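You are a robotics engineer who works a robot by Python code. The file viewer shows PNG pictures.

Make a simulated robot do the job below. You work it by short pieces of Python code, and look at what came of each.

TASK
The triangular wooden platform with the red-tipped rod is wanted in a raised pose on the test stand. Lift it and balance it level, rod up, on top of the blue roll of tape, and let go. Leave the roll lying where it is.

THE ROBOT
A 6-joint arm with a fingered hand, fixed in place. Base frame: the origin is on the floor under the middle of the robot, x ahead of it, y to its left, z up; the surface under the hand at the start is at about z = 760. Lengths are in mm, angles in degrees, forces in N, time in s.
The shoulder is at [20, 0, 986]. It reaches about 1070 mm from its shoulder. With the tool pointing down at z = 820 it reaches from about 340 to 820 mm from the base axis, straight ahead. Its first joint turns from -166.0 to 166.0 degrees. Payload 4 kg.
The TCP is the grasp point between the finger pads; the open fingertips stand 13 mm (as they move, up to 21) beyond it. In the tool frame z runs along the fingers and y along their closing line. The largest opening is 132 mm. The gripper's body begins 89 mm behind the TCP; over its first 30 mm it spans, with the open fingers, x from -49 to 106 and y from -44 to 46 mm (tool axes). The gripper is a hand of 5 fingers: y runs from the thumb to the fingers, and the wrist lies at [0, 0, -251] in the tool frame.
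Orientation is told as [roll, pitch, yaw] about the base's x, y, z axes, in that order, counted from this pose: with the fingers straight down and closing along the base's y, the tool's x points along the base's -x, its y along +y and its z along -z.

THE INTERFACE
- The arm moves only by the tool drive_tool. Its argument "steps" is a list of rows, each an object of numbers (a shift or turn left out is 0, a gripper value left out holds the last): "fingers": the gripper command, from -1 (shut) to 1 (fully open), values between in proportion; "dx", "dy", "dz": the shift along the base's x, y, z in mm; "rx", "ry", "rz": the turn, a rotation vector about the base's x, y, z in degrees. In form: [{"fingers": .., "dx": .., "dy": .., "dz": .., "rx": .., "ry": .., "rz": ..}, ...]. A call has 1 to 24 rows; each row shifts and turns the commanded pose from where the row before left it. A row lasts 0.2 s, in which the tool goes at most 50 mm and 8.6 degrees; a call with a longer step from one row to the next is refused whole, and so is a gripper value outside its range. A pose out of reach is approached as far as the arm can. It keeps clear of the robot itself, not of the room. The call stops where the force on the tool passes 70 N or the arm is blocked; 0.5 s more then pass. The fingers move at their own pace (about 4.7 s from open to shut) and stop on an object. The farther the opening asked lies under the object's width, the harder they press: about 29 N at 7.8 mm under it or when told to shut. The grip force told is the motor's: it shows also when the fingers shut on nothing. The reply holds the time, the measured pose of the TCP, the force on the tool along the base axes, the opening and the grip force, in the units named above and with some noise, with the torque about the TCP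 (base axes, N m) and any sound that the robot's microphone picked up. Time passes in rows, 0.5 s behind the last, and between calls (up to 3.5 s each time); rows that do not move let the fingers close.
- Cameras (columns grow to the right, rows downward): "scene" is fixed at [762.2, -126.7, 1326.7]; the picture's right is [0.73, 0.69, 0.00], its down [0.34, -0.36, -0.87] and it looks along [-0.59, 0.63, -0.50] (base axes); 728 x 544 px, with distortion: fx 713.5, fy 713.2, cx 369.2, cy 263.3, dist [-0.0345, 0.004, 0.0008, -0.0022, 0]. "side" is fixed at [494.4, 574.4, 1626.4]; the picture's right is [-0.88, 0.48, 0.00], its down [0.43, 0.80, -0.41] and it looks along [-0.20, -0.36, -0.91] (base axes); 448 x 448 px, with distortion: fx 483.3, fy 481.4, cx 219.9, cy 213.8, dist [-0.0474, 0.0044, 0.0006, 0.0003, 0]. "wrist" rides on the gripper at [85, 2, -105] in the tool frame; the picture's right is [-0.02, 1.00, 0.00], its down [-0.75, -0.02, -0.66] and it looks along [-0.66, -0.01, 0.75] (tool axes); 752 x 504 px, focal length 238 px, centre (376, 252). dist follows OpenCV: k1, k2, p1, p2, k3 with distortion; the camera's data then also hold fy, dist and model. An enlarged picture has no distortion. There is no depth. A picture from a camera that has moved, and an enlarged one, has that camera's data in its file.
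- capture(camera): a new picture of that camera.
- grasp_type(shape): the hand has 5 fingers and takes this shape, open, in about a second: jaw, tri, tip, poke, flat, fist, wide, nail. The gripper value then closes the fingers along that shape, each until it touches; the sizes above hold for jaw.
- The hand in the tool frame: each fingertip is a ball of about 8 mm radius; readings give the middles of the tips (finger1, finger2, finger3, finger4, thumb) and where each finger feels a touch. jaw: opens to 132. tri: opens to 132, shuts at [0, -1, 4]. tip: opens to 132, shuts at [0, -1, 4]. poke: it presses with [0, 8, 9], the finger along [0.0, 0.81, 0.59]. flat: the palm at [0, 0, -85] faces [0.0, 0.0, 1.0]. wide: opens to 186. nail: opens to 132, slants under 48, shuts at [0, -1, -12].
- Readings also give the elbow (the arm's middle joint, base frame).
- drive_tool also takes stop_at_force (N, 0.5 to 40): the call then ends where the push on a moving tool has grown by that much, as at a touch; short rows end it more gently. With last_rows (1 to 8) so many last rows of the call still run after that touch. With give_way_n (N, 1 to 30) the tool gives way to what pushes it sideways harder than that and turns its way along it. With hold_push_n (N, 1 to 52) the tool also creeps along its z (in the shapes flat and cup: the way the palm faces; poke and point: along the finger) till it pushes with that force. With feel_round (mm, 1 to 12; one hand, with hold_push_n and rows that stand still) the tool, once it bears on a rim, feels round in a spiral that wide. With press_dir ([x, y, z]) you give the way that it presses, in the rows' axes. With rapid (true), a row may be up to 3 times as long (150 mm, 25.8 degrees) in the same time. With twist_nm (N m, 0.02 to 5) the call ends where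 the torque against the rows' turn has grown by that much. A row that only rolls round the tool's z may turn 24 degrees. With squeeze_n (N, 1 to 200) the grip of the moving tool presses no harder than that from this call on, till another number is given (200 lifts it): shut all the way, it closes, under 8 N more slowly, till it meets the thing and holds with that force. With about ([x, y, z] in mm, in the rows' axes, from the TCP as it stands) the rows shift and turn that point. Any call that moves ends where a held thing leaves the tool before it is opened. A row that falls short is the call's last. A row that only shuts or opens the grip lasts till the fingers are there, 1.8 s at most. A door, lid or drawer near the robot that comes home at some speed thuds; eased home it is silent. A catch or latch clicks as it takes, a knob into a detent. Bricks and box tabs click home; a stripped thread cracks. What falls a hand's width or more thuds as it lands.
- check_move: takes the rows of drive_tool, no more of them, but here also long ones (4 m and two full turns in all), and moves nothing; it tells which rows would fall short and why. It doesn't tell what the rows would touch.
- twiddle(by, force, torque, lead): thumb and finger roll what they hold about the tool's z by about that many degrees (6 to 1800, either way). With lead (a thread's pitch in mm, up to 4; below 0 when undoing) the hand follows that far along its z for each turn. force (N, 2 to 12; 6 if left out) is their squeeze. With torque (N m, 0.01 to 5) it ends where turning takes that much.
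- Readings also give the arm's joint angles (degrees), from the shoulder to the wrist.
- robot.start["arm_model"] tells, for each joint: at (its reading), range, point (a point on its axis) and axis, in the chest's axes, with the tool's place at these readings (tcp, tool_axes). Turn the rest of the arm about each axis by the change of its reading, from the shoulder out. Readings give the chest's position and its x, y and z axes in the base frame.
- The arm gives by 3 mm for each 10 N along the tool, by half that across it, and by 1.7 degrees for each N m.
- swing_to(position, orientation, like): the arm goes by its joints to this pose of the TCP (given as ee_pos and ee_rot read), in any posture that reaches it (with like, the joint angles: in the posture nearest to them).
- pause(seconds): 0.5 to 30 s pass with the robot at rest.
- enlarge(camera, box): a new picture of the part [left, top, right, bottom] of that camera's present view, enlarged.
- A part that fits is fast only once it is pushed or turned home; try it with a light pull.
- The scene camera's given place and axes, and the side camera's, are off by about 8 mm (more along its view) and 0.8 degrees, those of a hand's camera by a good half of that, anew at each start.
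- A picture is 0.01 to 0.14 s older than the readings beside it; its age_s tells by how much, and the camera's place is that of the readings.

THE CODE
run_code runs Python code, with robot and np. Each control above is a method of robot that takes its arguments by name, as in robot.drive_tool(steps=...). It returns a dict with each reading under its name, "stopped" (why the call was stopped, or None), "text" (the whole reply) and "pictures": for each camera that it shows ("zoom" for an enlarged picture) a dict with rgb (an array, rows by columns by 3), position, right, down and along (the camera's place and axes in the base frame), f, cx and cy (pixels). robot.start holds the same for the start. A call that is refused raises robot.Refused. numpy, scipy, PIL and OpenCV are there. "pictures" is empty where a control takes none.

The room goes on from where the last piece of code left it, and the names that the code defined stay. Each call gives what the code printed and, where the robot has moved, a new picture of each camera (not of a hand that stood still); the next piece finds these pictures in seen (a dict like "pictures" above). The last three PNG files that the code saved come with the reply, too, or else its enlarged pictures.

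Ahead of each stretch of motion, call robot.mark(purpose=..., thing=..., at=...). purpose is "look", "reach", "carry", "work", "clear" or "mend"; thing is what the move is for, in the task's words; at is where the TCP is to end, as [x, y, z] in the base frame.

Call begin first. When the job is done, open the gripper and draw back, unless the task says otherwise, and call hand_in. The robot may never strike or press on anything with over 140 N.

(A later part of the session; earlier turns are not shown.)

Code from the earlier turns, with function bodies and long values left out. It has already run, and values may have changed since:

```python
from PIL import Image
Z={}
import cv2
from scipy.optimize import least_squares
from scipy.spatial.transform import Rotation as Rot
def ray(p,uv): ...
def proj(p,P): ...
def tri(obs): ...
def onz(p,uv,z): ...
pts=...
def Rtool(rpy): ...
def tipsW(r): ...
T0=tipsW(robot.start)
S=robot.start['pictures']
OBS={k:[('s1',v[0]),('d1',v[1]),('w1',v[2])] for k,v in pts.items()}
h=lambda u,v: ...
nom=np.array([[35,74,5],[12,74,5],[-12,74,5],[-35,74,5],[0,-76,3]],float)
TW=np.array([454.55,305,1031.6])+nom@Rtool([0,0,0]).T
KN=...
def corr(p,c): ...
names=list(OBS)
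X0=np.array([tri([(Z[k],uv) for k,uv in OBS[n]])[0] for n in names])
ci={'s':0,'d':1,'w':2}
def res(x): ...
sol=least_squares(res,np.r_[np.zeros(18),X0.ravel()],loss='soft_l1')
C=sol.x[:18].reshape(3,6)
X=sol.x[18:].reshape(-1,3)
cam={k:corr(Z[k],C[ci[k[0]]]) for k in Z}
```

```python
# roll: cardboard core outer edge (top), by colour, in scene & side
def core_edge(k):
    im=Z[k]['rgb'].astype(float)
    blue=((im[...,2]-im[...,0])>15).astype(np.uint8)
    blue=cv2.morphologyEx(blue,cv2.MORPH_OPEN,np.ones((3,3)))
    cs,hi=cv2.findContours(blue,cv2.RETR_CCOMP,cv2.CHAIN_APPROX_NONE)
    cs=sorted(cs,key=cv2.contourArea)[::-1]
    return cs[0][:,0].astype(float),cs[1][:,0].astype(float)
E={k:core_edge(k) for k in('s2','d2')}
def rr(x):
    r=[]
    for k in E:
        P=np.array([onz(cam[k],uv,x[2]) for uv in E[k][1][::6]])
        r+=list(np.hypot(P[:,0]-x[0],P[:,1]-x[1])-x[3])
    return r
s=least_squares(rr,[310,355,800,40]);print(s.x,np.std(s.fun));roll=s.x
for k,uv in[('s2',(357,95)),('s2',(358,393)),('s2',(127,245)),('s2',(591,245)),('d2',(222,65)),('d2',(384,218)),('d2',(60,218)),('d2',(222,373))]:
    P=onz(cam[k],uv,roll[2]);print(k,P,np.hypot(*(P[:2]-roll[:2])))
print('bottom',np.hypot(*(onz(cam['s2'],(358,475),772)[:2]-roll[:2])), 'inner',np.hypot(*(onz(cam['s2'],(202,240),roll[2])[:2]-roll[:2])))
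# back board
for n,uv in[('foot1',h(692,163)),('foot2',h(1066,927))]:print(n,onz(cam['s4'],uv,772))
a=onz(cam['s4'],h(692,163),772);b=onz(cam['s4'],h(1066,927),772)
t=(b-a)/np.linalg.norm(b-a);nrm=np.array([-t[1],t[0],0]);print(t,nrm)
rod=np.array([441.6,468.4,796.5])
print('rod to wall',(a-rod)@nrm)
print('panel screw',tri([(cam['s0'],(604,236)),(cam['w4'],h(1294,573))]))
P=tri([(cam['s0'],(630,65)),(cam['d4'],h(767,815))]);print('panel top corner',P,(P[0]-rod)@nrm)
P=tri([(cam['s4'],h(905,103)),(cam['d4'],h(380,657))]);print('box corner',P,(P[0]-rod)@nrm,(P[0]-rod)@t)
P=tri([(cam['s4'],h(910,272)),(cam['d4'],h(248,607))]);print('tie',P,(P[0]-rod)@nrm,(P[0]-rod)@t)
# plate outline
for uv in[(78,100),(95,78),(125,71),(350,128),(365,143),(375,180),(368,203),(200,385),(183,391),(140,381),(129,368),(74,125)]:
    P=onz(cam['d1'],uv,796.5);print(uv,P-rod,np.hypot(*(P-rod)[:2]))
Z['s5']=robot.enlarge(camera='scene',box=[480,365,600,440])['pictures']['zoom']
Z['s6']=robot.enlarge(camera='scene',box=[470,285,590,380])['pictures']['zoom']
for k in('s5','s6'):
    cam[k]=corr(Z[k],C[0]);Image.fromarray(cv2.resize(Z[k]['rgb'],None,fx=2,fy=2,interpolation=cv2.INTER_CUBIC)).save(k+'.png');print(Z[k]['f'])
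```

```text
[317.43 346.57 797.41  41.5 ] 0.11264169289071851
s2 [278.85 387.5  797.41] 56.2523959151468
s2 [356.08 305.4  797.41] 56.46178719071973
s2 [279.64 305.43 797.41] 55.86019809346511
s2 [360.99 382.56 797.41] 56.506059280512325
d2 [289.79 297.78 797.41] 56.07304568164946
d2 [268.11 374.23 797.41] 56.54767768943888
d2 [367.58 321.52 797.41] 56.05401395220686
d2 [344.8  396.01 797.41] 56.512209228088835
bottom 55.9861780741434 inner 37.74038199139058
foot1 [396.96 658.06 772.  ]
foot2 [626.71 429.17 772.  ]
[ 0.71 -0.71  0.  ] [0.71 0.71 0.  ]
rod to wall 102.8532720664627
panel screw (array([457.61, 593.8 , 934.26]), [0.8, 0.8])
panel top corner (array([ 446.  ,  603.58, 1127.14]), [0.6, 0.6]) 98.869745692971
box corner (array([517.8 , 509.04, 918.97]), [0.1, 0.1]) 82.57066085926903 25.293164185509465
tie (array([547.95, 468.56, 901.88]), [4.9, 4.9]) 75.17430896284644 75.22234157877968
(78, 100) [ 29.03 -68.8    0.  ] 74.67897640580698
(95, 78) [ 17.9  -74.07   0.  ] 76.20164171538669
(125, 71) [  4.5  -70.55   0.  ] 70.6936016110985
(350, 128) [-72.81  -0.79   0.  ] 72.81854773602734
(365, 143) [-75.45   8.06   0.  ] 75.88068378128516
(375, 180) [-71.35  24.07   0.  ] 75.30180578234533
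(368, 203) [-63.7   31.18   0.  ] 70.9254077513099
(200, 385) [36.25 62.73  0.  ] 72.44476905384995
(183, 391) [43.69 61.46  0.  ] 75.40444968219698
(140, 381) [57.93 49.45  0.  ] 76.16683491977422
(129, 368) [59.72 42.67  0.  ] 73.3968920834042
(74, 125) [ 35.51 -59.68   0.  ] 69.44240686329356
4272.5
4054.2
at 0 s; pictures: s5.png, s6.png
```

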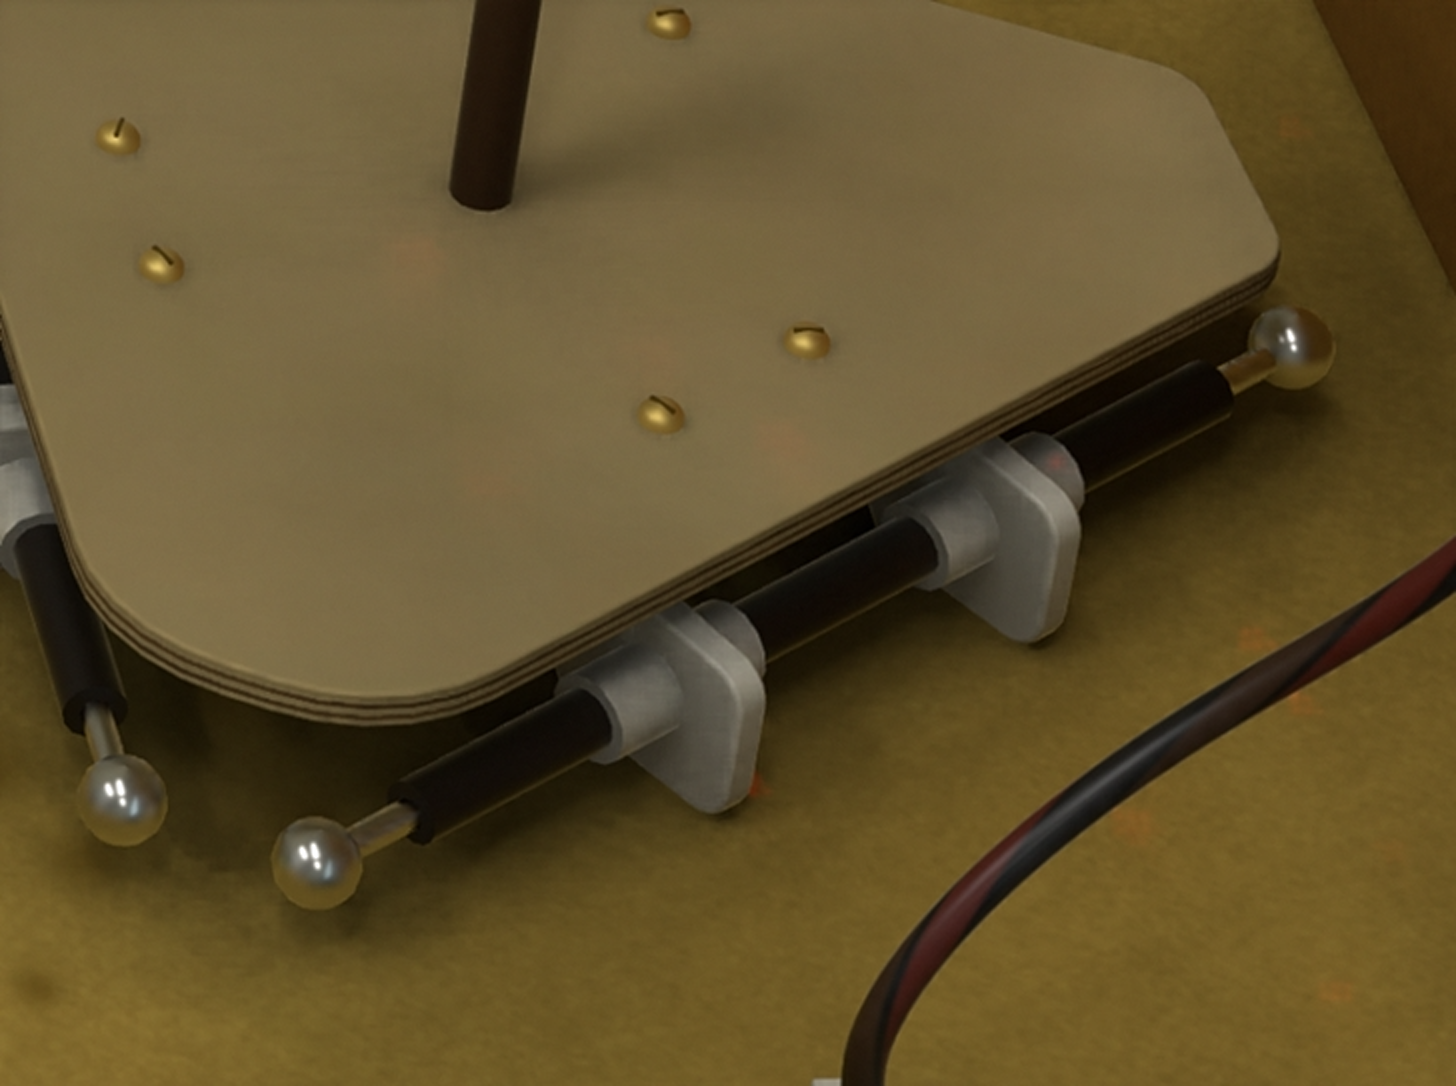

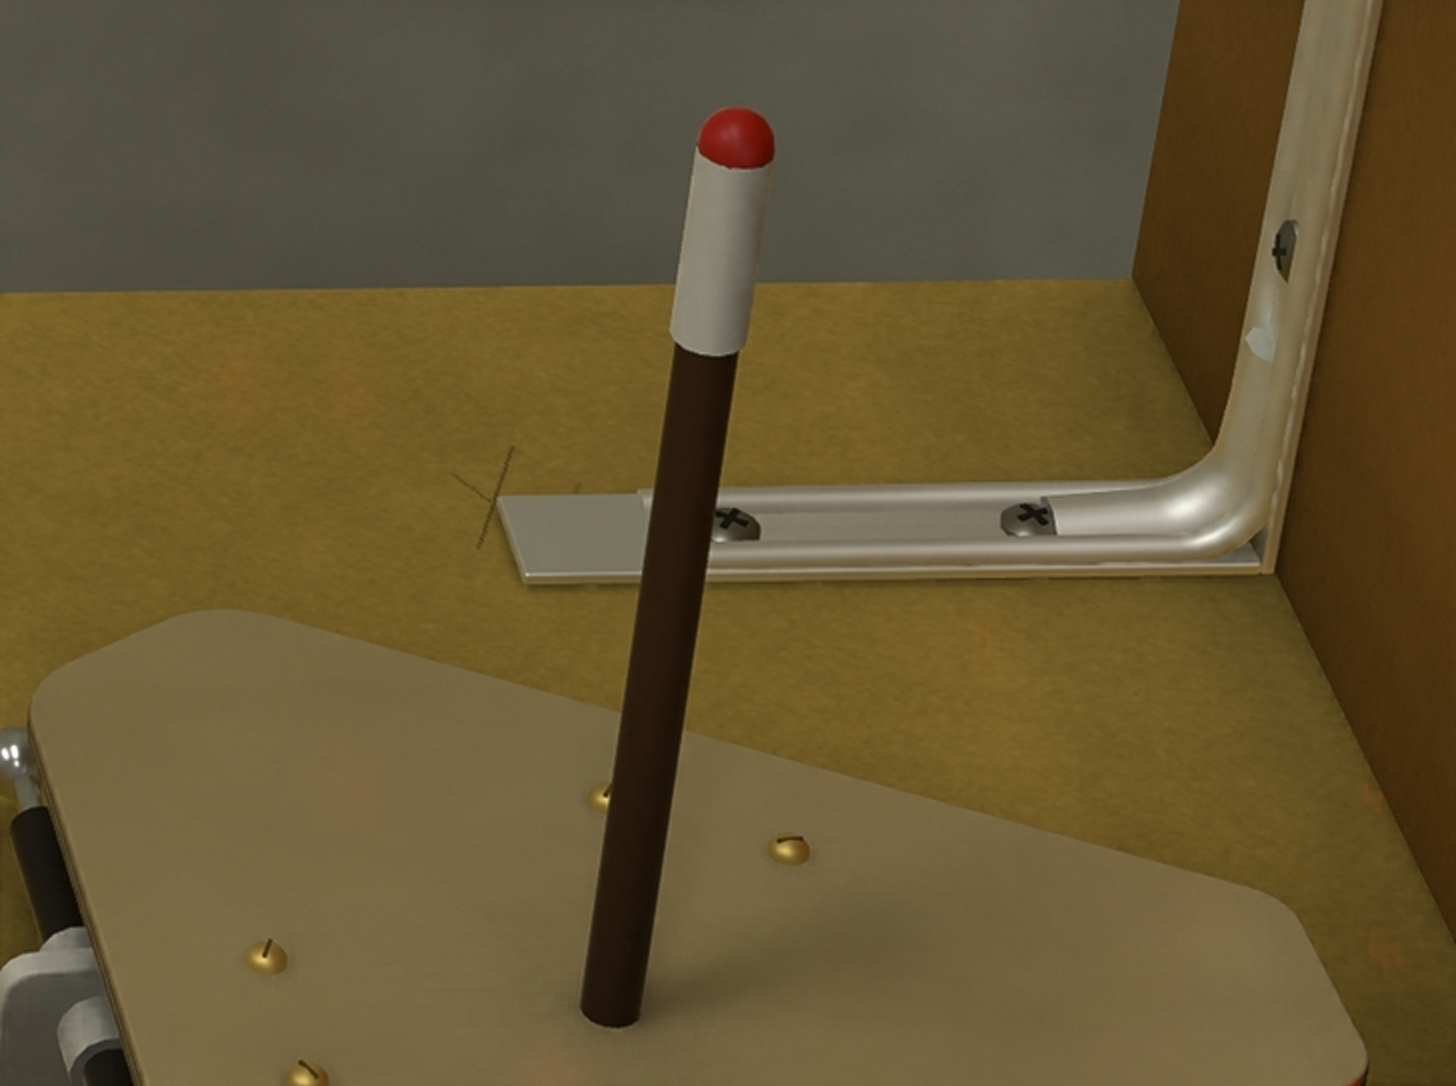

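```python
def onplane(p,uv,n,d0):
    o,d=ray(p,uv);n=np.array(n,float);return o+d*(d0-o@n)/(d@n)
tcp0=np.array([454.55,305,1031.6]);R0=Rtool([0,0,0])
for n,uv,Xp in[('pip',(1307,254),500.5),('dip',(1315,455),499.5),('tip',(1251,573),489.6),('tmcp',(520,492),468),('tip_',(415,774),466.5),('ttip',(308,915),454.6)]:
    print(n,(onplane(cam['s3'],h(*uv),[1,0,0],Xp)-tcp0)@R0)
print('box',[(tri([(cam['s0'],a),(cam['d0'],b)])[0]-tcp0)@R0 for a,b in[((538,127),(89,203))]])
print('camera',(tri([(cam['s0'],(374,78)),(cam['d0'],(217,147))])[0]-tcp0)@R0)
for uv in[(715,810),(1030,642),(632,757),(935,588)]:
    P=onz(cam['s5'],h(*uv),772)-rod;print('foot',P,np.hypot(*P[:2]))
for uv in[(708,338),(736,148),(738,108),(611,1010)]:
    print('rod z',onplane(cam['s6'],h(*uv),[-.47,.88,0],rod@[-.47,.88,0]))
dep=(np.array([441.6,468.4,880])-cam['s6']['position'])@cam['s6']['along'];print('dia',63/2*dep/4054,76/2*dep/4054)
AM=robot.start['arm_model'];CH=np.array([0,0,985.6])
def fk(q):
    R=np.eye(3);t=np.zeros(3);P=[]
    for i in range(7):
        a=np.array(AM['axis'][i]);p=np.array(AM['point'][i]);P.append(R@p+t+CH)
        Ri=Rot.from_rotvec(a*np.radians(q[i]-AM['at'][i])).as_matrix()
        t=t+R@(p-Ri@p);R=R@Ri
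    return R@np.array(AM['tcp'])+t+CH,R@np.array(AM['tool_axes']).T,P
lo=np.array(AM['range'])[:,0]-1e-6;hi=np.array(AM['range'])[:,1]+1e-6
def ik(P,R,q0=AM['at']):
    def f(q):
        p,r,_=fk(q);return np.r_[p-P,300*Rot.from_matrix(r@R.T).as_rotvec()]
    s=least_squares(f,np.clip(q0,lo+1e-7,hi-1e-7),bounds=(lo,hi));return s.x,np.linalg.norm(s.fun)
def Rg(az,tilt):
    # fingers point to azimuth az, tilt from straight down, camera on top
    a,t_=np.radians([az,tilt]);f=np.array([np.cos(a),np.sin(a),0]);u=np.array([0,0,1.])
    z=f*np.sin(t_)-u*np.cos(t_);x=f*np.cos(t_)+u*np.sin(t_);return np.stack([x,np.cross(z,x),z],1)
np.set_printoptions(precision=0,suppress=True)
for tilt in(45,60,70,80):
  for az in(60,75,90,105,120):
    q1,e1=ik([441.6,468.4,865],Rg(az,tilt));q2,e2=ik([317.4,346.6,891],Rg(az,tilt),q1)
    print(tilt,az,q1,round(e1,1),fk(q1)[2][5],'|',q2,round(e2,1),fk(q2)[2][5],fk(q2)[2][4])
np.set_printoptions(precision=2,suppress=True)
```

```text
pip [-45.95  55.13 -50.85]
dip [-44.95  66.87 -18.77]
tip [-35.05  73.26   4.41]
tmcp [-13.45 -57.27 -48.31]
tip_ [-11.95 -71.91 -17.44]
ttip [ -0.05 -75.84   4.8 ]
box [array([ -60.61,   -1.55, -120.52])]
camera [  97.94    2.25 -122.99]
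foot [ 49.59 -33.21 -24.5 ] 59.67905542160779
foot [ 59.08   6.72 -24.5 ] 59.458583808878956
foot [ 40.32 -32.39 -24.5 ] 51.71444608789261
foot [ 48.75   7.22 -24.5 ] 49.281052737057074
rod z [441.75 468.48 878.54]
rod z [441.82 468.52 900.25]
rod z [441.52 468.36 904.68]
rod z [441.67 468.44 796.58]
dia 6.031702625968596 7.27633967577164
45 60 [-41.  32.   0. 124. -14. -19.  72.] 0.0 [ 353.  315. 1043.] | [-38.  17.   0. 147. -16. -23.  67.] 21.5 [ 247.  209. 1081.] [ 244.  176. 1159.]
45 75 [-34.  34.   0. 120. -28. -10.  53.] 0.0 [ 396.  297. 1043.] | [-26.  20.   0. 147. -34. -17.  40.] 6.5 [ 278.  179. 1072.] [ 285.  131. 1140.]
45 90 [-29.  38.   0. 113. -38.   2.  40.] 0.0 [ 442.  291. 1043.] | [-20.  24.   0. 143. -42.  -4.  24.] 0.0 [ 317.  169. 1069.] [ 323.  111. 1130.]
45 105 [-26.  42.   0. 105. -46.  16.  32.] 0.0 [ 488.  297. 1043.] | [-18.  27.   0. 135. -46.  10.  15.] 0.0 [ 363.  175. 1069.] [ 365.  112. 1125.]
45 120 [-25.  47.   0.  94. -54.  30.  28.] 0.0 [ 530.  314. 1043.] | [-18.  30.   0. 127. -49.  24.   8.] 0.0 [ 406.  193. 1069.] [ 406.  126. 1120.]
60 60 [-36.  37.   0. 131. -28. -43.  58.] 0.0 [333. 280. 991.] | [-32.  23.   0. 147. -31. -35.  53.] 65.8 [ 265.  202. 1053.] [ 278.  159. 1125.]
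60 75 [-28.  41.   0. 126. -46. -27.  36.] 0.0 [385. 258. 991.] | [-17.  31.   0. 147. -53. -21.  20.] 42.3 [ 308.  156. 1034.] [ 325.   91. 1084.]
60 90 [-23.  44.   0. 117. -54.  -9.  28.] 0.0 [442. 251. 991.] | [-11.  35.   0. 147. -60. -10.   4.] 5.6 [ 324.  131. 1018.] [ 339.   60. 1061.]
60 105 [-21.  48.   0. 106. -60.   8.  25.] 0.0 [498. 258. 991.] | [-10.  37.   0. 138. -60.   7.   2.] 0.0 [ 374.  136. 1017.] [ 383.   64. 1058.]
60 120 [-20.  54.   0.  92. -69.  24.  27.] 0.0 [550. 280. 991.] | [-11.  39.   0. 128. -63.  22.   2.] 0.0 [ 426.  158. 1017.] [ 432.   83. 1054.]
70 60 [-32.  45.   0. 134. -52. -55.  33.] 0.0 [323. 264. 951.] | [-25.  32.   0. 147. -50. -42.  32.] 92.3 [ 284.  194. 1022.] [ 311.  135. 1077.]
70 75 [-24.  48.   0. 128. -63. -34.  20.] 0.0 [380. 240. 951.] | [-10.  42.   0. 147. -69. -21.   1.] 59.2 [327. 136. 989.] [ 346.   59. 1019.]
70 90 [-20.  50.   0. 118. -66. -14.  18.] 0.0 [442. 232. 951.] | [ -6.  45.   0. 147. -71.  -8.  -9.] 15.2 [336. 115. 978.] [ 351.   37. 1005.]
70 105 [-18.  54.   0. 106. -70.   4.  20.] 0.0 [503. 240. 951.] | [ -6.  44.   0. 139. -69.   7.  -6.] 0.0 [378. 118. 977.] [ 389.   40. 1007.]
70 120 [-18.  60.   0.  90. -78.  20.  26.] 0.0 [560. 264. 951.] | [ -8.  46.   0. 127. -71.  23.  -1.] 0.0 [435. 142. 977.] [ 444.   63. 1004.]
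80 60 [-28.  56.   0. 134. -84. -58.  -0.] 11.9 [324. 258. 920.] | [-13.  52.   0. 147. -84. -35. -10.] 111.6 [321. 158. 956.] [343.  77. 965.]
80 75 [-21.  57.   0. 128. -82. -37.   0.] 0.0 [377. 229. 909.] | [ -6.  55.   0. 147. -84. -16. -19.] 66.7 [337. 117. 935.] [349.  35. 943.]
80 90 [-18.  58.   0. 118. -78. -17.   8.] 0.0 [442. 221. 909.] | [ -4.  55.   0. 147. -81.  -5. -21.] 17.9 [340. 103. 932.] [350.  20. 944.]
80 105 [-16.  60.   0. 104. -80.   1.  15.] 0.0 [506. 229. 909.] | [ -4.  53.   0. 139. -78.   9. -14.] 0.0 [381. 107. 935.] [391.  26. 952.]
80 120 [-17.  64.   0.  90. -84.  15.  24.] 13.3 [556. 253. 916.] | [ -7.  54.   0. 126. -79.  23.  -4.] 0.0 [441. 132. 935.] [451.  50. 950.]
at 0 s; pictures: none, as the robot has not moved
```

```python
print('screen top-left?',tri([(cam['w0'],(440,380)),(cam['d0'],(75,345))]))
print('hinge',onz(cam['w0'],(397,238),780),onz(cam['d0'],(84,343),780),'front corner',onz(cam['w0'],(282,141),778))
# cable points
print('cable start',tri([(cam['s4'],h(634,740)),(cam['d4'],h(248,430))]))
cab_d=np.array([(248,430),(242,470),(241,510),(247,560),(262,605)],float)
cd=np.concatenate([np.linspace(cab_d[i],cab_d[i+1],20) for i in range(4)])
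CAB=[]
for uv in[(634,740),(650,695),(700,645),(780,595),(860,530),(910,460),(945,370)]:
    b=min((tri([(cam['s4'],h(*uv)),(cam['d4'],h(*c))]) for c in cd),key=lambda z:z[1][0]);print(uv,b);CAB.append(b[0])
def rows_from(P,R,fing=None):
    rows=[]
    for i in range(1,len(P)):
        d=P[i]-P[i-1];w=np.degrees(Rot.from_matrix(R[i]@R[i-1].T).as_rotvec())
        r=dict(dx=float(d[0]),dy=float(d[1]),dz=float(d[2]),rx=float(w[0]),ry=float(w[1]),rz=float(w[2]))
        if fing is not None:r['fingers']=float(fing if np.isscalar(fing) else fing[i])
        rows.append(r)
    return rows
def ease(n,a=3):
    v=np.minimum(1,np.minimum((np.arange(n)+.5)/a,(n-np.arange(n)-.5)/a));return np.r_[0,np.cumsum(v)/v.sum()]
def bez(Cp,s):
    from math import comb
    Cp=np.array(Cp,float);n=len(Cp)-1
    return sum(comb(n,i)*((1-s)**(n-i)*s**i)[:,None]*Cp[i] for i in range(n+1))
AZ,TI=101,80
RG=Rg(AZ,TI);fw=np.array([np.cos(np.radians(AZ)),np.sin(np.radians(AZ)),0])
G=np.array([441.6,468.4,860])-5*RG[:,2]
PRE=G-30*fw+[0,0,2]
s=ease(19)
P=bez([robot.start['ee_pos'],[455,345,985],PRE-55*fw+[0,0,15],PRE],s)
w=Rot.from_matrix(RG@R0.T).as_rotvec();sr=np.r_[ease(17),1,1]
Rs=[Rot.from_rotvec(w*k).as_matrix()@R0 for k in sr]
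rows1=rows_from(P,Rs,-1+2*40/132)
print(max(np.linalg.norm([r['rx'],r['ry'],r['rz']]) for r in rows1))
q=AM['at']
for i,(p,R) in enumerate(zip(P,Rs)):
    q,e=ik(p,R,q);op=max(40,132-28*max(0,0.2*i-.3))/2
    H=np.array([[x,op+16,z] for x in(-43,0,43) for z in(-20,20)]+[[0,-op-20,15]]+[[x,y,z] for x in(-51,51) for y in(-50,55) for z in(-50,-89,-138)]+[[-78,y,z] for y in(-20,20) for z in(-75,-140)]+[[115,0,-110]])@R.T+p
    print(i,p.round(),q.round(),round(e,1),'minz',H[:,2].min().round(),'wall',(95-((H-rod)@nrm).max()).round(),'cable',min(np.linalg.norm(H-c,axis=1).min() for c in CAB).round(),fk(q)[2][5].round(),fk(q)[2][4].round())
print(robot.check_move(steps=rows1+[dict(dx=float(30*fw[0]),dy=float(30*fw[1]),dz=-2),dict(dz=55),dict(dx=-124,dy=-122),dict(dz=-32),dict(dx=15,dy=-60,dz=70)])['text'])
```

```text
screen top-left? (array([ 613.92,  388.04, 1040.06]), [22.7, 22.7])
hinge [646.16 342.43 780.  ] [638.38 341.48 780.  ] front corner [466.66 169.31 778.  ]
cable start (array([530.8 , 389.59, 795.38]), [0.6, 0.6])
(634, 740) (array([530.8 , 389.59, 795.38]), [0.6, 0.6])
(650, 695) (array([530.76, 392.67, 808.27]), [0.1, 0.1])
(700, 645) (array([535.92, 403.91, 820.19]), [0.0, 0.0])
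(780, 595) (array([545.07, 423.91, 828.66]), [0.1, 0.1])
(860, 530) (array([551.31, 449.46, 836.89]), [0.1, 0.1])
(910, 460) (array([552.74, 465.08, 850.74]), [1.3, 1.3])
(945, 370) (array([552.61, 469.38, 876.66]), [3.1, 3.1])
7.68071202400232
0 [ 455.  305. 1032.] [-35.  20.   0.  96.  -0.  65. -55.] 0.0 minz 1012.0 wall 113.0 cable 167.0 [ 455.  305. 1283.] [ 393.  262. 1319.]
1 [ 455.  307. 1030.] [-34.  20.   0.  96.  -2.  65. -53.] 0.0 minz 1010.0 wall 112.0 cable 166.0 [ 458.  304. 1281.] [ 397.  258. 1318.]
2 [ 455.  310. 1025.] [-32.  21.   0.  95.  -9.  65. -46.] 0.0 minz 1007.0 wall 109.0 cable 161.0 [ 468.  299. 1276.] [ 412.  247. 1313.]
3 [ 455.  316. 1017.] [-29.  23.   0.  94. -21.  64. -36.] 0.0 minz 995.0 wall 105.0 cable 153.0 [ 484.  289. 1265.] [ 437.  229. 1301.]
4 [ 455.  324. 1006.] [-25.  26.   0.  93. -33.  63. -24.] 0.0 minz 980.0 wall 102.0 cable 143.0 [ 502.  277. 1248.] [ 465.  209. 1282.]
5 [455. 331. 994.] [-22.  28.   0.  93. -42.  60. -15.] 0.0 minz 966.0 wall 98.0 cable 131.0 [ 517.  263. 1228.] [ 489.  191. 1260.]
6 [455. 338. 981.] [-20.  31.   0.  93. -50.  56.  -7.] 0.0 minz 952.0 wall 96.0 cable 119.0 [ 529.  249. 1205.] [ 509.  174. 1235.]
7 [456. 346. 968.] [-17.  34.   0.  94. -55.  51.  -2.] 0.0 minz 939.0 wall 94.0 cable 108.0 [ 539.  236. 1178.] [ 524.  158. 1207.]
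8 [456. 353. 955.] [-16.  36.   0.  95. -59.  46.   3.] 0.0 minz 926.0 wall 92.0 cable 97.0 [ 546.  222. 1150.] [ 535.  144. 1178.]
9 [456. 361. 942.] [-14.  39.   0.  96. -63.  41.   6.] 0.0 minz 915.0 wall 91.0 cable 87.0 [ 550.  210. 1119.] [ 542.  131. 1147.]
10 [455. 368. 929.] [-13.  42.   0.  98. -65.  35.   8.] 0.0 minz 899.0 wall 90.0 cable 79.0 [ 551.  198. 1087.] [ 546.  119. 1114.]
11 [455. 376. 917.] [-12.  45.   0. 100. -68.  29.   9.] 0.0 minz 883.0 wall 89.0 cable 66.0 [ 548.  188. 1055.] [ 546.  108. 1081.]
12 [455. 384. 905.] [-11.  47.   0. 103. -70.  24.  10.] 0.0 minz 868.0 wall 88.0 cable 55.0 [ 543.  180. 1023.] [ 544.  100. 1047.]
13 [454. 393. 894.] [-10.  50.   0. 105. -73.  18.  11.] 0.0 minz 849.0 wall 86.0 cable 48.0 [534. 174. 990.] [ 538.   94. 1013.]
14 [453. 401. 884.] [-10.  53.   0. 107. -75.  12.  11.] 0.0 minz 831.0 wall 81.0 cable 45.0 [522. 171. 959.] [529.  90. 979.]
15 [452. 410. 876.] [-10.  56.   0. 109. -78.   6.  11.] 0.0 minz 816.0 wall 77.0 cable 40.0 [510. 172. 934.] [520.  90. 950.]
16 [451. 419. 869.] [-11.  58.   0. 110. -80.   3.  11.] 0.0 minz 807.0 wall 74.0 cable 32.0 [501. 178. 916.] [513.  96. 931.]
17 [450. 427. 865.] [-12.  59.   0. 110. -80.   1.  11.] 0.0 minz 801.0 wall 71.0 cable 25.0 [497. 184. 909.] [511. 103. 923.]
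18 [449. 432. 863.] [-12.  59.   0. 110. -80.   1.  11.] 0.0 minz 800.0 wall 71.0 cable 23.0 [496. 189. 907.] [511. 108. 921.]
19 [448. 434. 863.] [-13.  59.   0. 110. -80.   0.  11.] 0.0 minz 799.0 wall 70.0 cable 22.0 [495. 191. 907.] [511. 110. 921.]
every row is in reach
fingertips at the last pose, as now bent (base frame): [[404.0, 306.0, 987.0], [405.0, 302.0, 965.0], [405.0, 298.0, 941.0], [406.0, 294.0, 918.0], [258.0, 269.0, 953.0]]
at 0 s; pictures: scene, wrist, side
```

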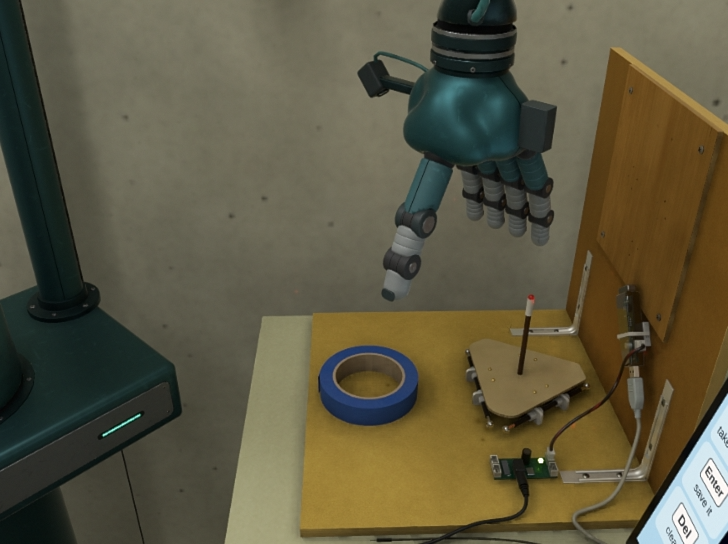

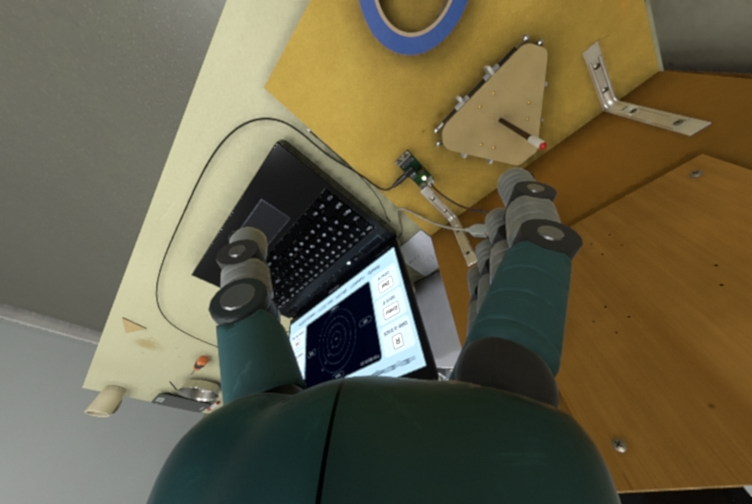

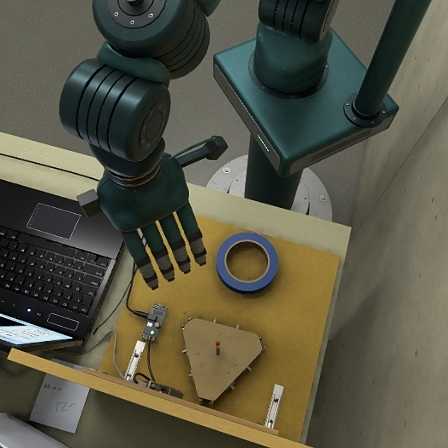

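```python
robot.mark(purpose='reach',thing='red-tipped rod of the triangular wooden platform',at=[float(v) for v in G])
r1=robot.drive_tool(steps=rows1)
print(r1['text']);print(PRE,Rot.from_matrix(Rtool(r1['ee_rot'])@RG.T).as_rotvec(degrees=True));print(tipsW(r1))
```

```text
t: 4.2
ee_pos: [448.0, 434.3, 861.9]
ee_rot: [1.2, 79.8, -77.5]
force: [-0.1, -0.6, 0.9]
wrist_torque: [0.02, 0.01, 0.01]
gripper_width: 40.9
grip_force: 0.0
shape: jaw
fingertips: [[34.8, 27.7, 5.5], [11.5, 28.1, 4.8], [-11.7, 27.6, 5.0], [-34.9, 29.0, 4.3], [-0.2, -29.4, 2.4]]
joint angles: [-12.6, 59.4, 0.0, 109.7, -79.8, 0.5, 10.8]
elbow: [420.8, 89.0, 1181.7]
joints allow a turn about the tool's z of: [160.0, -180.0]
chest position: [0.1, 0.2, 985.3]
chest axes: [[1.0, 0.0, 0.0], [0.0, 1.0, 0.0], [0.0, 0.0, 1.0]]
[448.26 434.12 862.87] [-0.15 -0.25  0.32]
[[472.77 451.06 895.28]
 [474.19 446.44 872.47]
 [474.55 442.52 849.6 ]
 [476.95 438.11 826.9 ]
 [418.72 430.81 861.17]]
at 4 s; pictures: scene, wrist, side
```

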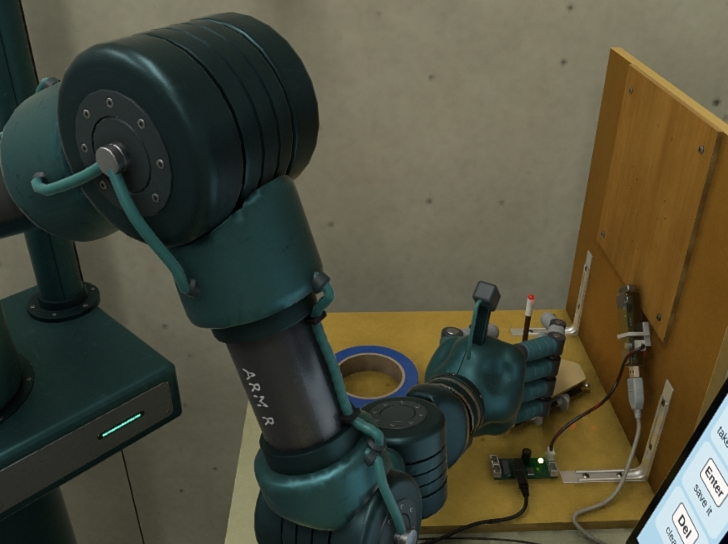

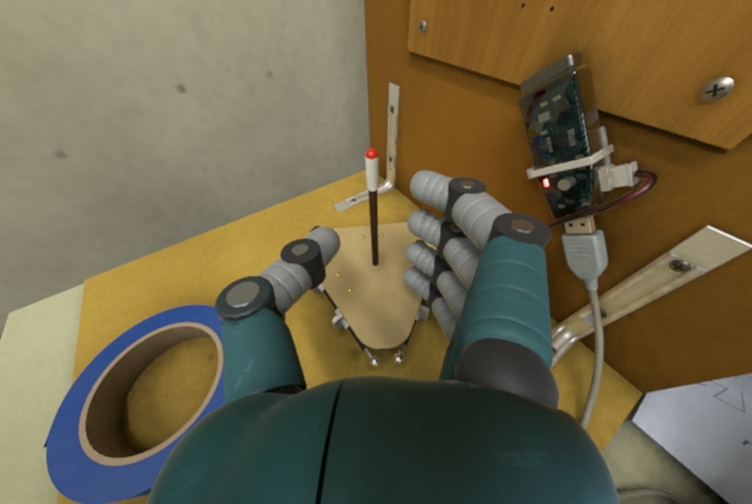

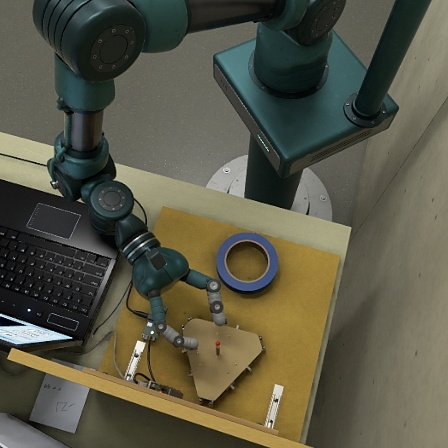

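```python
Z['w5']=robot.enlarge(camera='wrist',box=[270,130,490,380])['pictures']['zoom']
Z['d5']=robot.enlarge(camera='side',box=[155,290,245,380])['pictures']['zoom']
Z['s7']=robot.enlarge(camera='scene',box=[460,275,590,375])['pictures']['zoom']
def wcorr(p,r,c=None):
    c=C[2] if c is None else c
    M=Rtool(r['ee_rot'])@R0.T
    return corr(p,np.r_[M@c[:3],M@c[3:]])
cam['w5']=wcorr(Z['w5'],r1);cam['d5']=corr(Z['d5'],C[1]);cam['s7']=corr(Z['s7'],C[0])
def overlay(p,balls,name,sc=2):
    im=cv2.resize(p['rgb'],None,fx=sc,fy=sc,interpolation=cv2.INTER_CUBIC)
    for Xb,rad in balls:
        u,v=proj(p,Xb)[0];r=rad*p['f']/((Xb-p['position'])@p['along'])
        if r>0 and abs(u)<5000 and abs(v)<5000: cv2.circle(im,(int(round(u*sc)),int(round(v*sc))),int(r*sc),(0,255,0),1)
    Image.fromarray(im).save(name+'.png')
B=[(x,8) for x in tipsW(r1)]+[(X[i],3.6 if n=='tip' else 2.5) for i,n in enumerate(names)]
for k in('w5','d5','s7'):overlay(cam[k],B,k)
```

```text
at 4 s; pictures: w5.png, d5.png, s7.png
```

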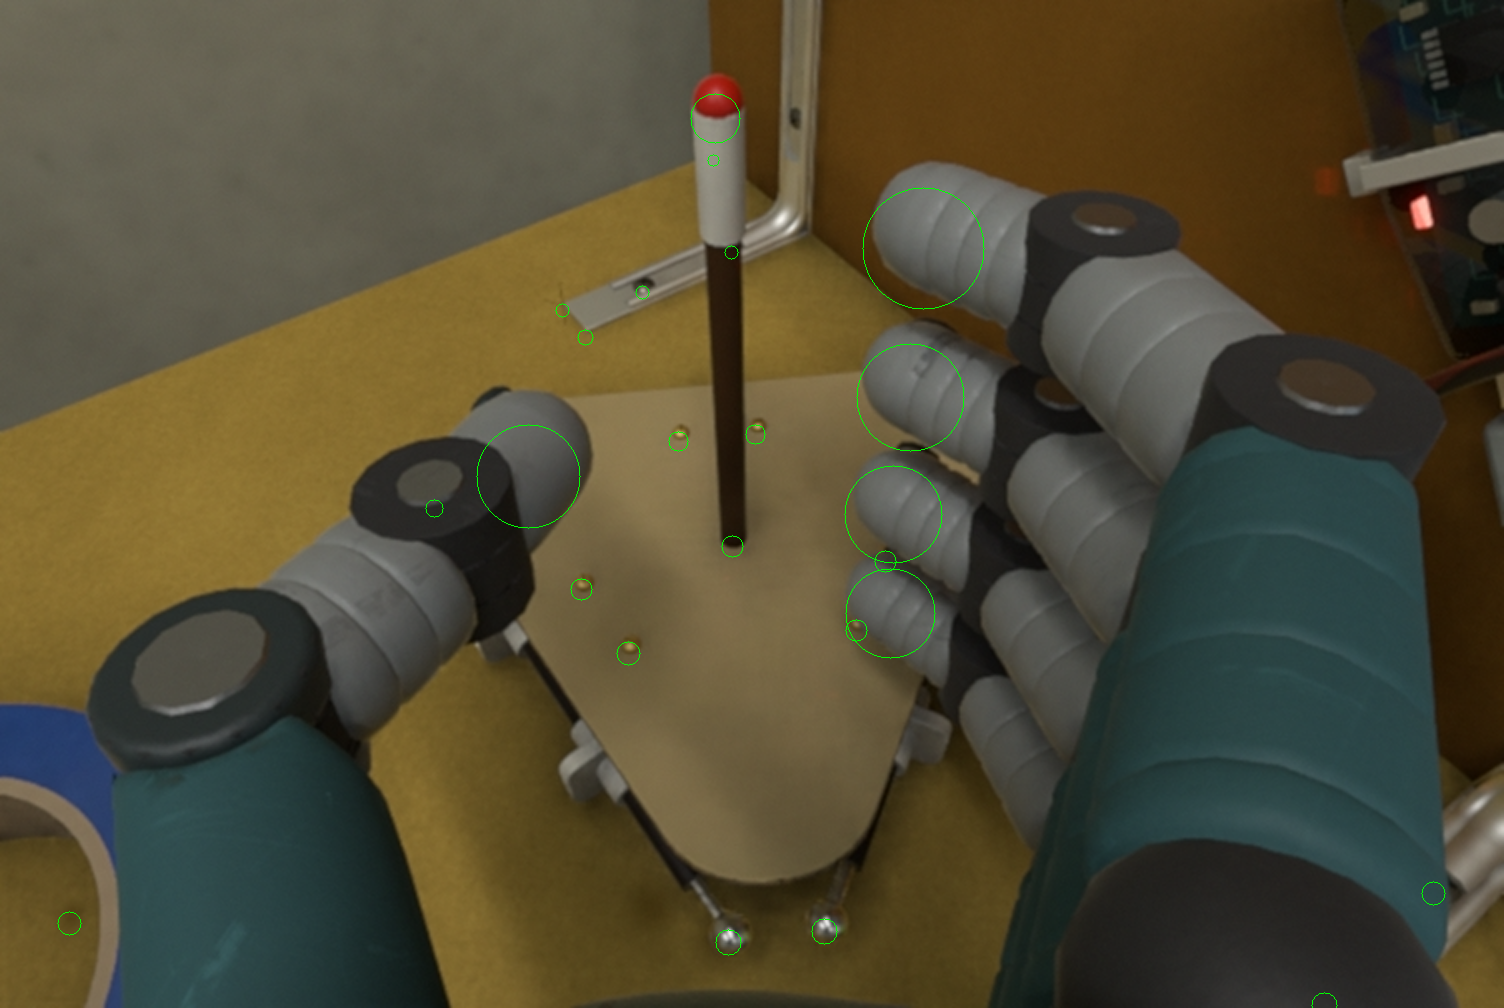

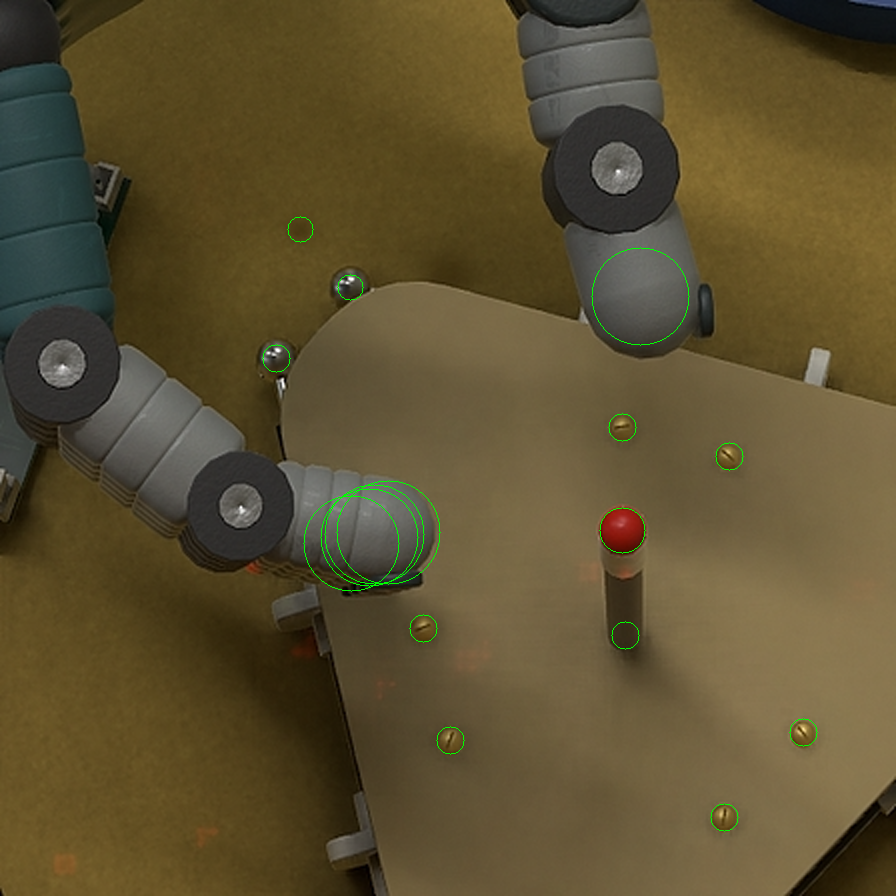

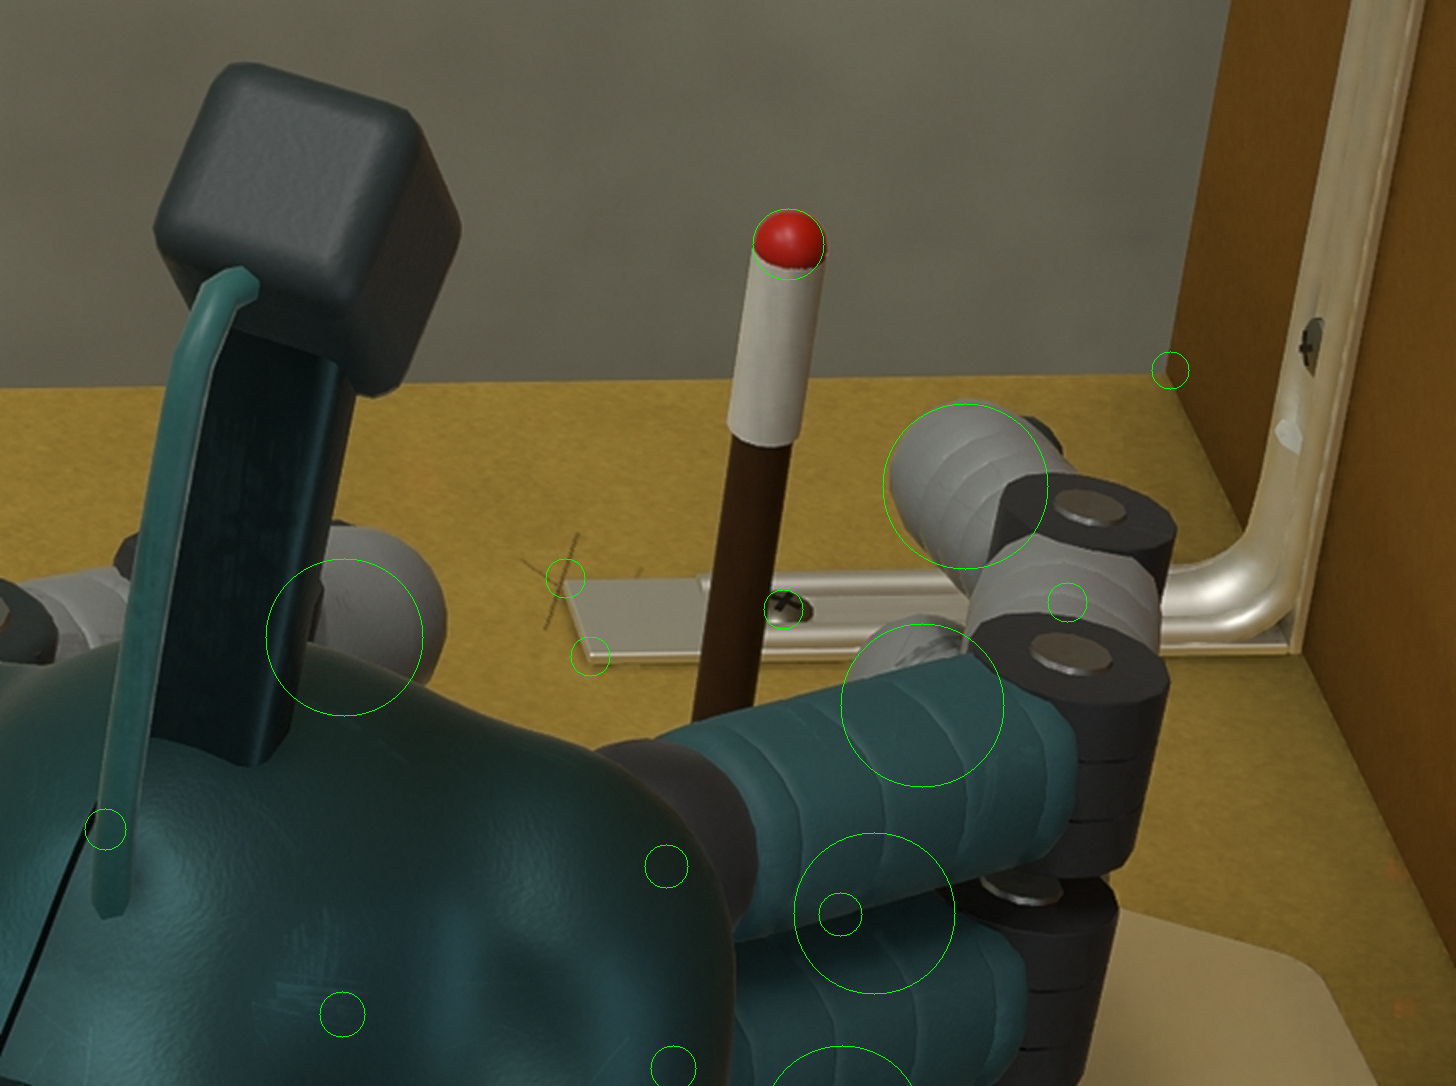

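```python
np.set_printoptions(precision=1,suppress=True)
for tilt in(82,84,86):
  for az in(90,95,100,105):
    R=Rg(az,tilt);o=[]
    for p in([441.6,468.4,861.5],[441.6,468.4,910],[317.4,346.6,905],[317.4,346.6,885]):
        q,e=ik(np.array(p)-4.3*R[:,2],R,r1['joint angles']);o.append((round(q[3],1),round(q[4],1),round(e,1)))
    print(tilt,az,np.array(o).tolist())
np.set_printoptions(precision=2,suppress=True)
```

```text
82 90 [[117.8, -80.9, 0.0], [119.3, -79.5, 0.0], [147.0, -82.6, 20.3], [147.0, -83.0, 17.7]]
82 95 [[113.5, -80.6, 0.0], [114.9, -79.8, 0.0], [147.0, -81.4, 3.5], [146.8, -81.4, 1.6]]
82 100 [[108.8, -81.0, 0.0], [110.2, -80.7, 0.0], [143.4, -80.2, 0.0], [142.8, -80.0, 0.0]]
82 105 [[103.8, -82.1, 0.0], [105.1, -82.2, 0.0], [138.9, -79.7, 0.0], [138.3, -79.3, 0.0]]
84 90 [[117.4, -83.3, 0.0], [119.1, -81.9, 0.0], [147.0, -84.0, 20.2], [147.0, -84.0, 17.6]]
84 95 [[113.0, -82.9, 0.0], [114.7, -82.1, 0.0], [146.9, -83.1, 3.2], [146.7, -83.1, 1.2]]
84 100 [[108.3, -83.1, 0.0], [109.9, -82.8, 0.0], [143.3, -81.8, 0.0], [142.5, -81.6, 0.0]]
84 105 [[103.3, -83.9, 0.6], [104.8, -83.9, 0.8], [138.8, -81.3, 0.0], [138.1, -80.9, 0.0]]
86 90 [[116.7, -84.0, 7.1], [118.8, -84.0, 1.6], [147.0, -84.0, 23.0], [147.0, -84.0, 20.9]]
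86 95 [[112.6, -84.0, 5.0], [114.4, -84.0, 1.5], [146.9, -84.0, 5.4], [146.5, -84.0, 4.5]]
86 100 [[108.0, -84.0, 6.0], [109.7, -84.0, 4.2], [143.1, -83.5, 0.0], [142.2, -83.3, 0.0]]
86 105 [[103.6, -84.0, 10.2], [105.3, -84.0, 10.3], [138.5, -82.9, 0.0], [137.8, -82.5, 0.0]]
at 4 s; pictures: none, as the robot has not moved
```

```python
RG2=Rg(101,82.3)
G=np.array([441.65,468.45,861])-RG2@np.array([0,0.3,4.2])
p1=np.array([448.1,434.2,862.2])
s=ease(6,2)
P=p1+s[:,None]*(G-p1)
w=Rot.from_matrix(RG2@RG.T).as_rotvec()
rows=rows_from(P,[Rot.from_rotvec(w*k).as_matrix()@RG for k in s],[0]+[-1+2*o/132 for o in(36,32,28,24,20,20)])
rows+=[dict(fingers=-1),dict(fingers=-1),dict(fingers=-1)]
robot.mark(purpose='reach',thing='red-tipped rod of the triangular wooden platform',at=[float(v) for v in G])
r2=robot.drive_tool(steps=rows,squeeze_n=16)
print(r2['text']);print(G,Rot.from_matrix(Rtool(r2['ee_rot'])@RG2.T).as_rotvec(degrees=True));print(tipsW(r2))
Z['w6']=robot.enlarge(camera='wrist',box=[270,150,490,400])['pictures']['zoom']
Z['d6']=robot.enlarge(camera='side',box=[165,300,280,415])['pictures']['zoom']
Z['s8']=robot.enlarge(camera='scene',box=[460,280,610,420])['pictures']['zoom']
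cam['w6']=wcorr(Z['w6'],r2);cam['d6']=corr(Z['d6'],C[1]);cam['s8']=corr(Z['s8'],C[0])
B=[(x,8) for x in tipsW(r2)]+[(X[i],3.6 if n=='tip' else 2.5) for i,n in enumerate(names[:11])]
for k in('w6','d6','s8'):overlay(cam[k],B if k[0]!='w' else [],k)
```

```text
t: 7.5
ee_pos: [441.8, 463.8, 863.1]
ee_rot: [0.1, 82.0, -78.7]
force: [-1.2, -0.1, 2.0]
mean force: [-0.7, 0.5, 1.08]
wrist_torque: [-0.06, -0.04, -0.03]
gripper_width: 1.3
grip_force: 16.2
shape: jaw
fingertips: [[35.3, 6.8, 5.1], [12.5, 8.5, 4.2], [-11.3, 8.1, 5.0], [-35.3, 6.9, 4.5], [0.0, -10.3, 2.7]]
touch: [[34.3, 2.2, 0.8], [10.6, 1.8, 3.2], [-12.2, 1.3, 5.2], [-33.6, 1.7, 8.4], [-0.2, -3.1, 3.8]]
joint angles: [-15.7, 61.0, 0.0, 107.9, -81.2, -2.9, 11.6]
elbow: [421.9, 114.5, 1171.8]
joints allow a turn about the tool's z of: [160.0, -180.0]
chest position: [0.1, 0.2, 985.3]
chest axes: [[1.0, 0.0, 0.0], [0.0, 1.0, 0.0], [0.0, 0.0, 1.0]]
[442.15 464.31 861.56] [-0.29 -0.07  0.2 ]
[[446.53 474.89 897.35]
 [448.99 471.24 874.9 ]
 [449.09 468.69 851.22]
 [448.67 464.69 827.52]
 [431.18 464.42 862.72]]
at 8 s; pictures: scene, wrist, side, w6.png, d6.png, s8.png
```

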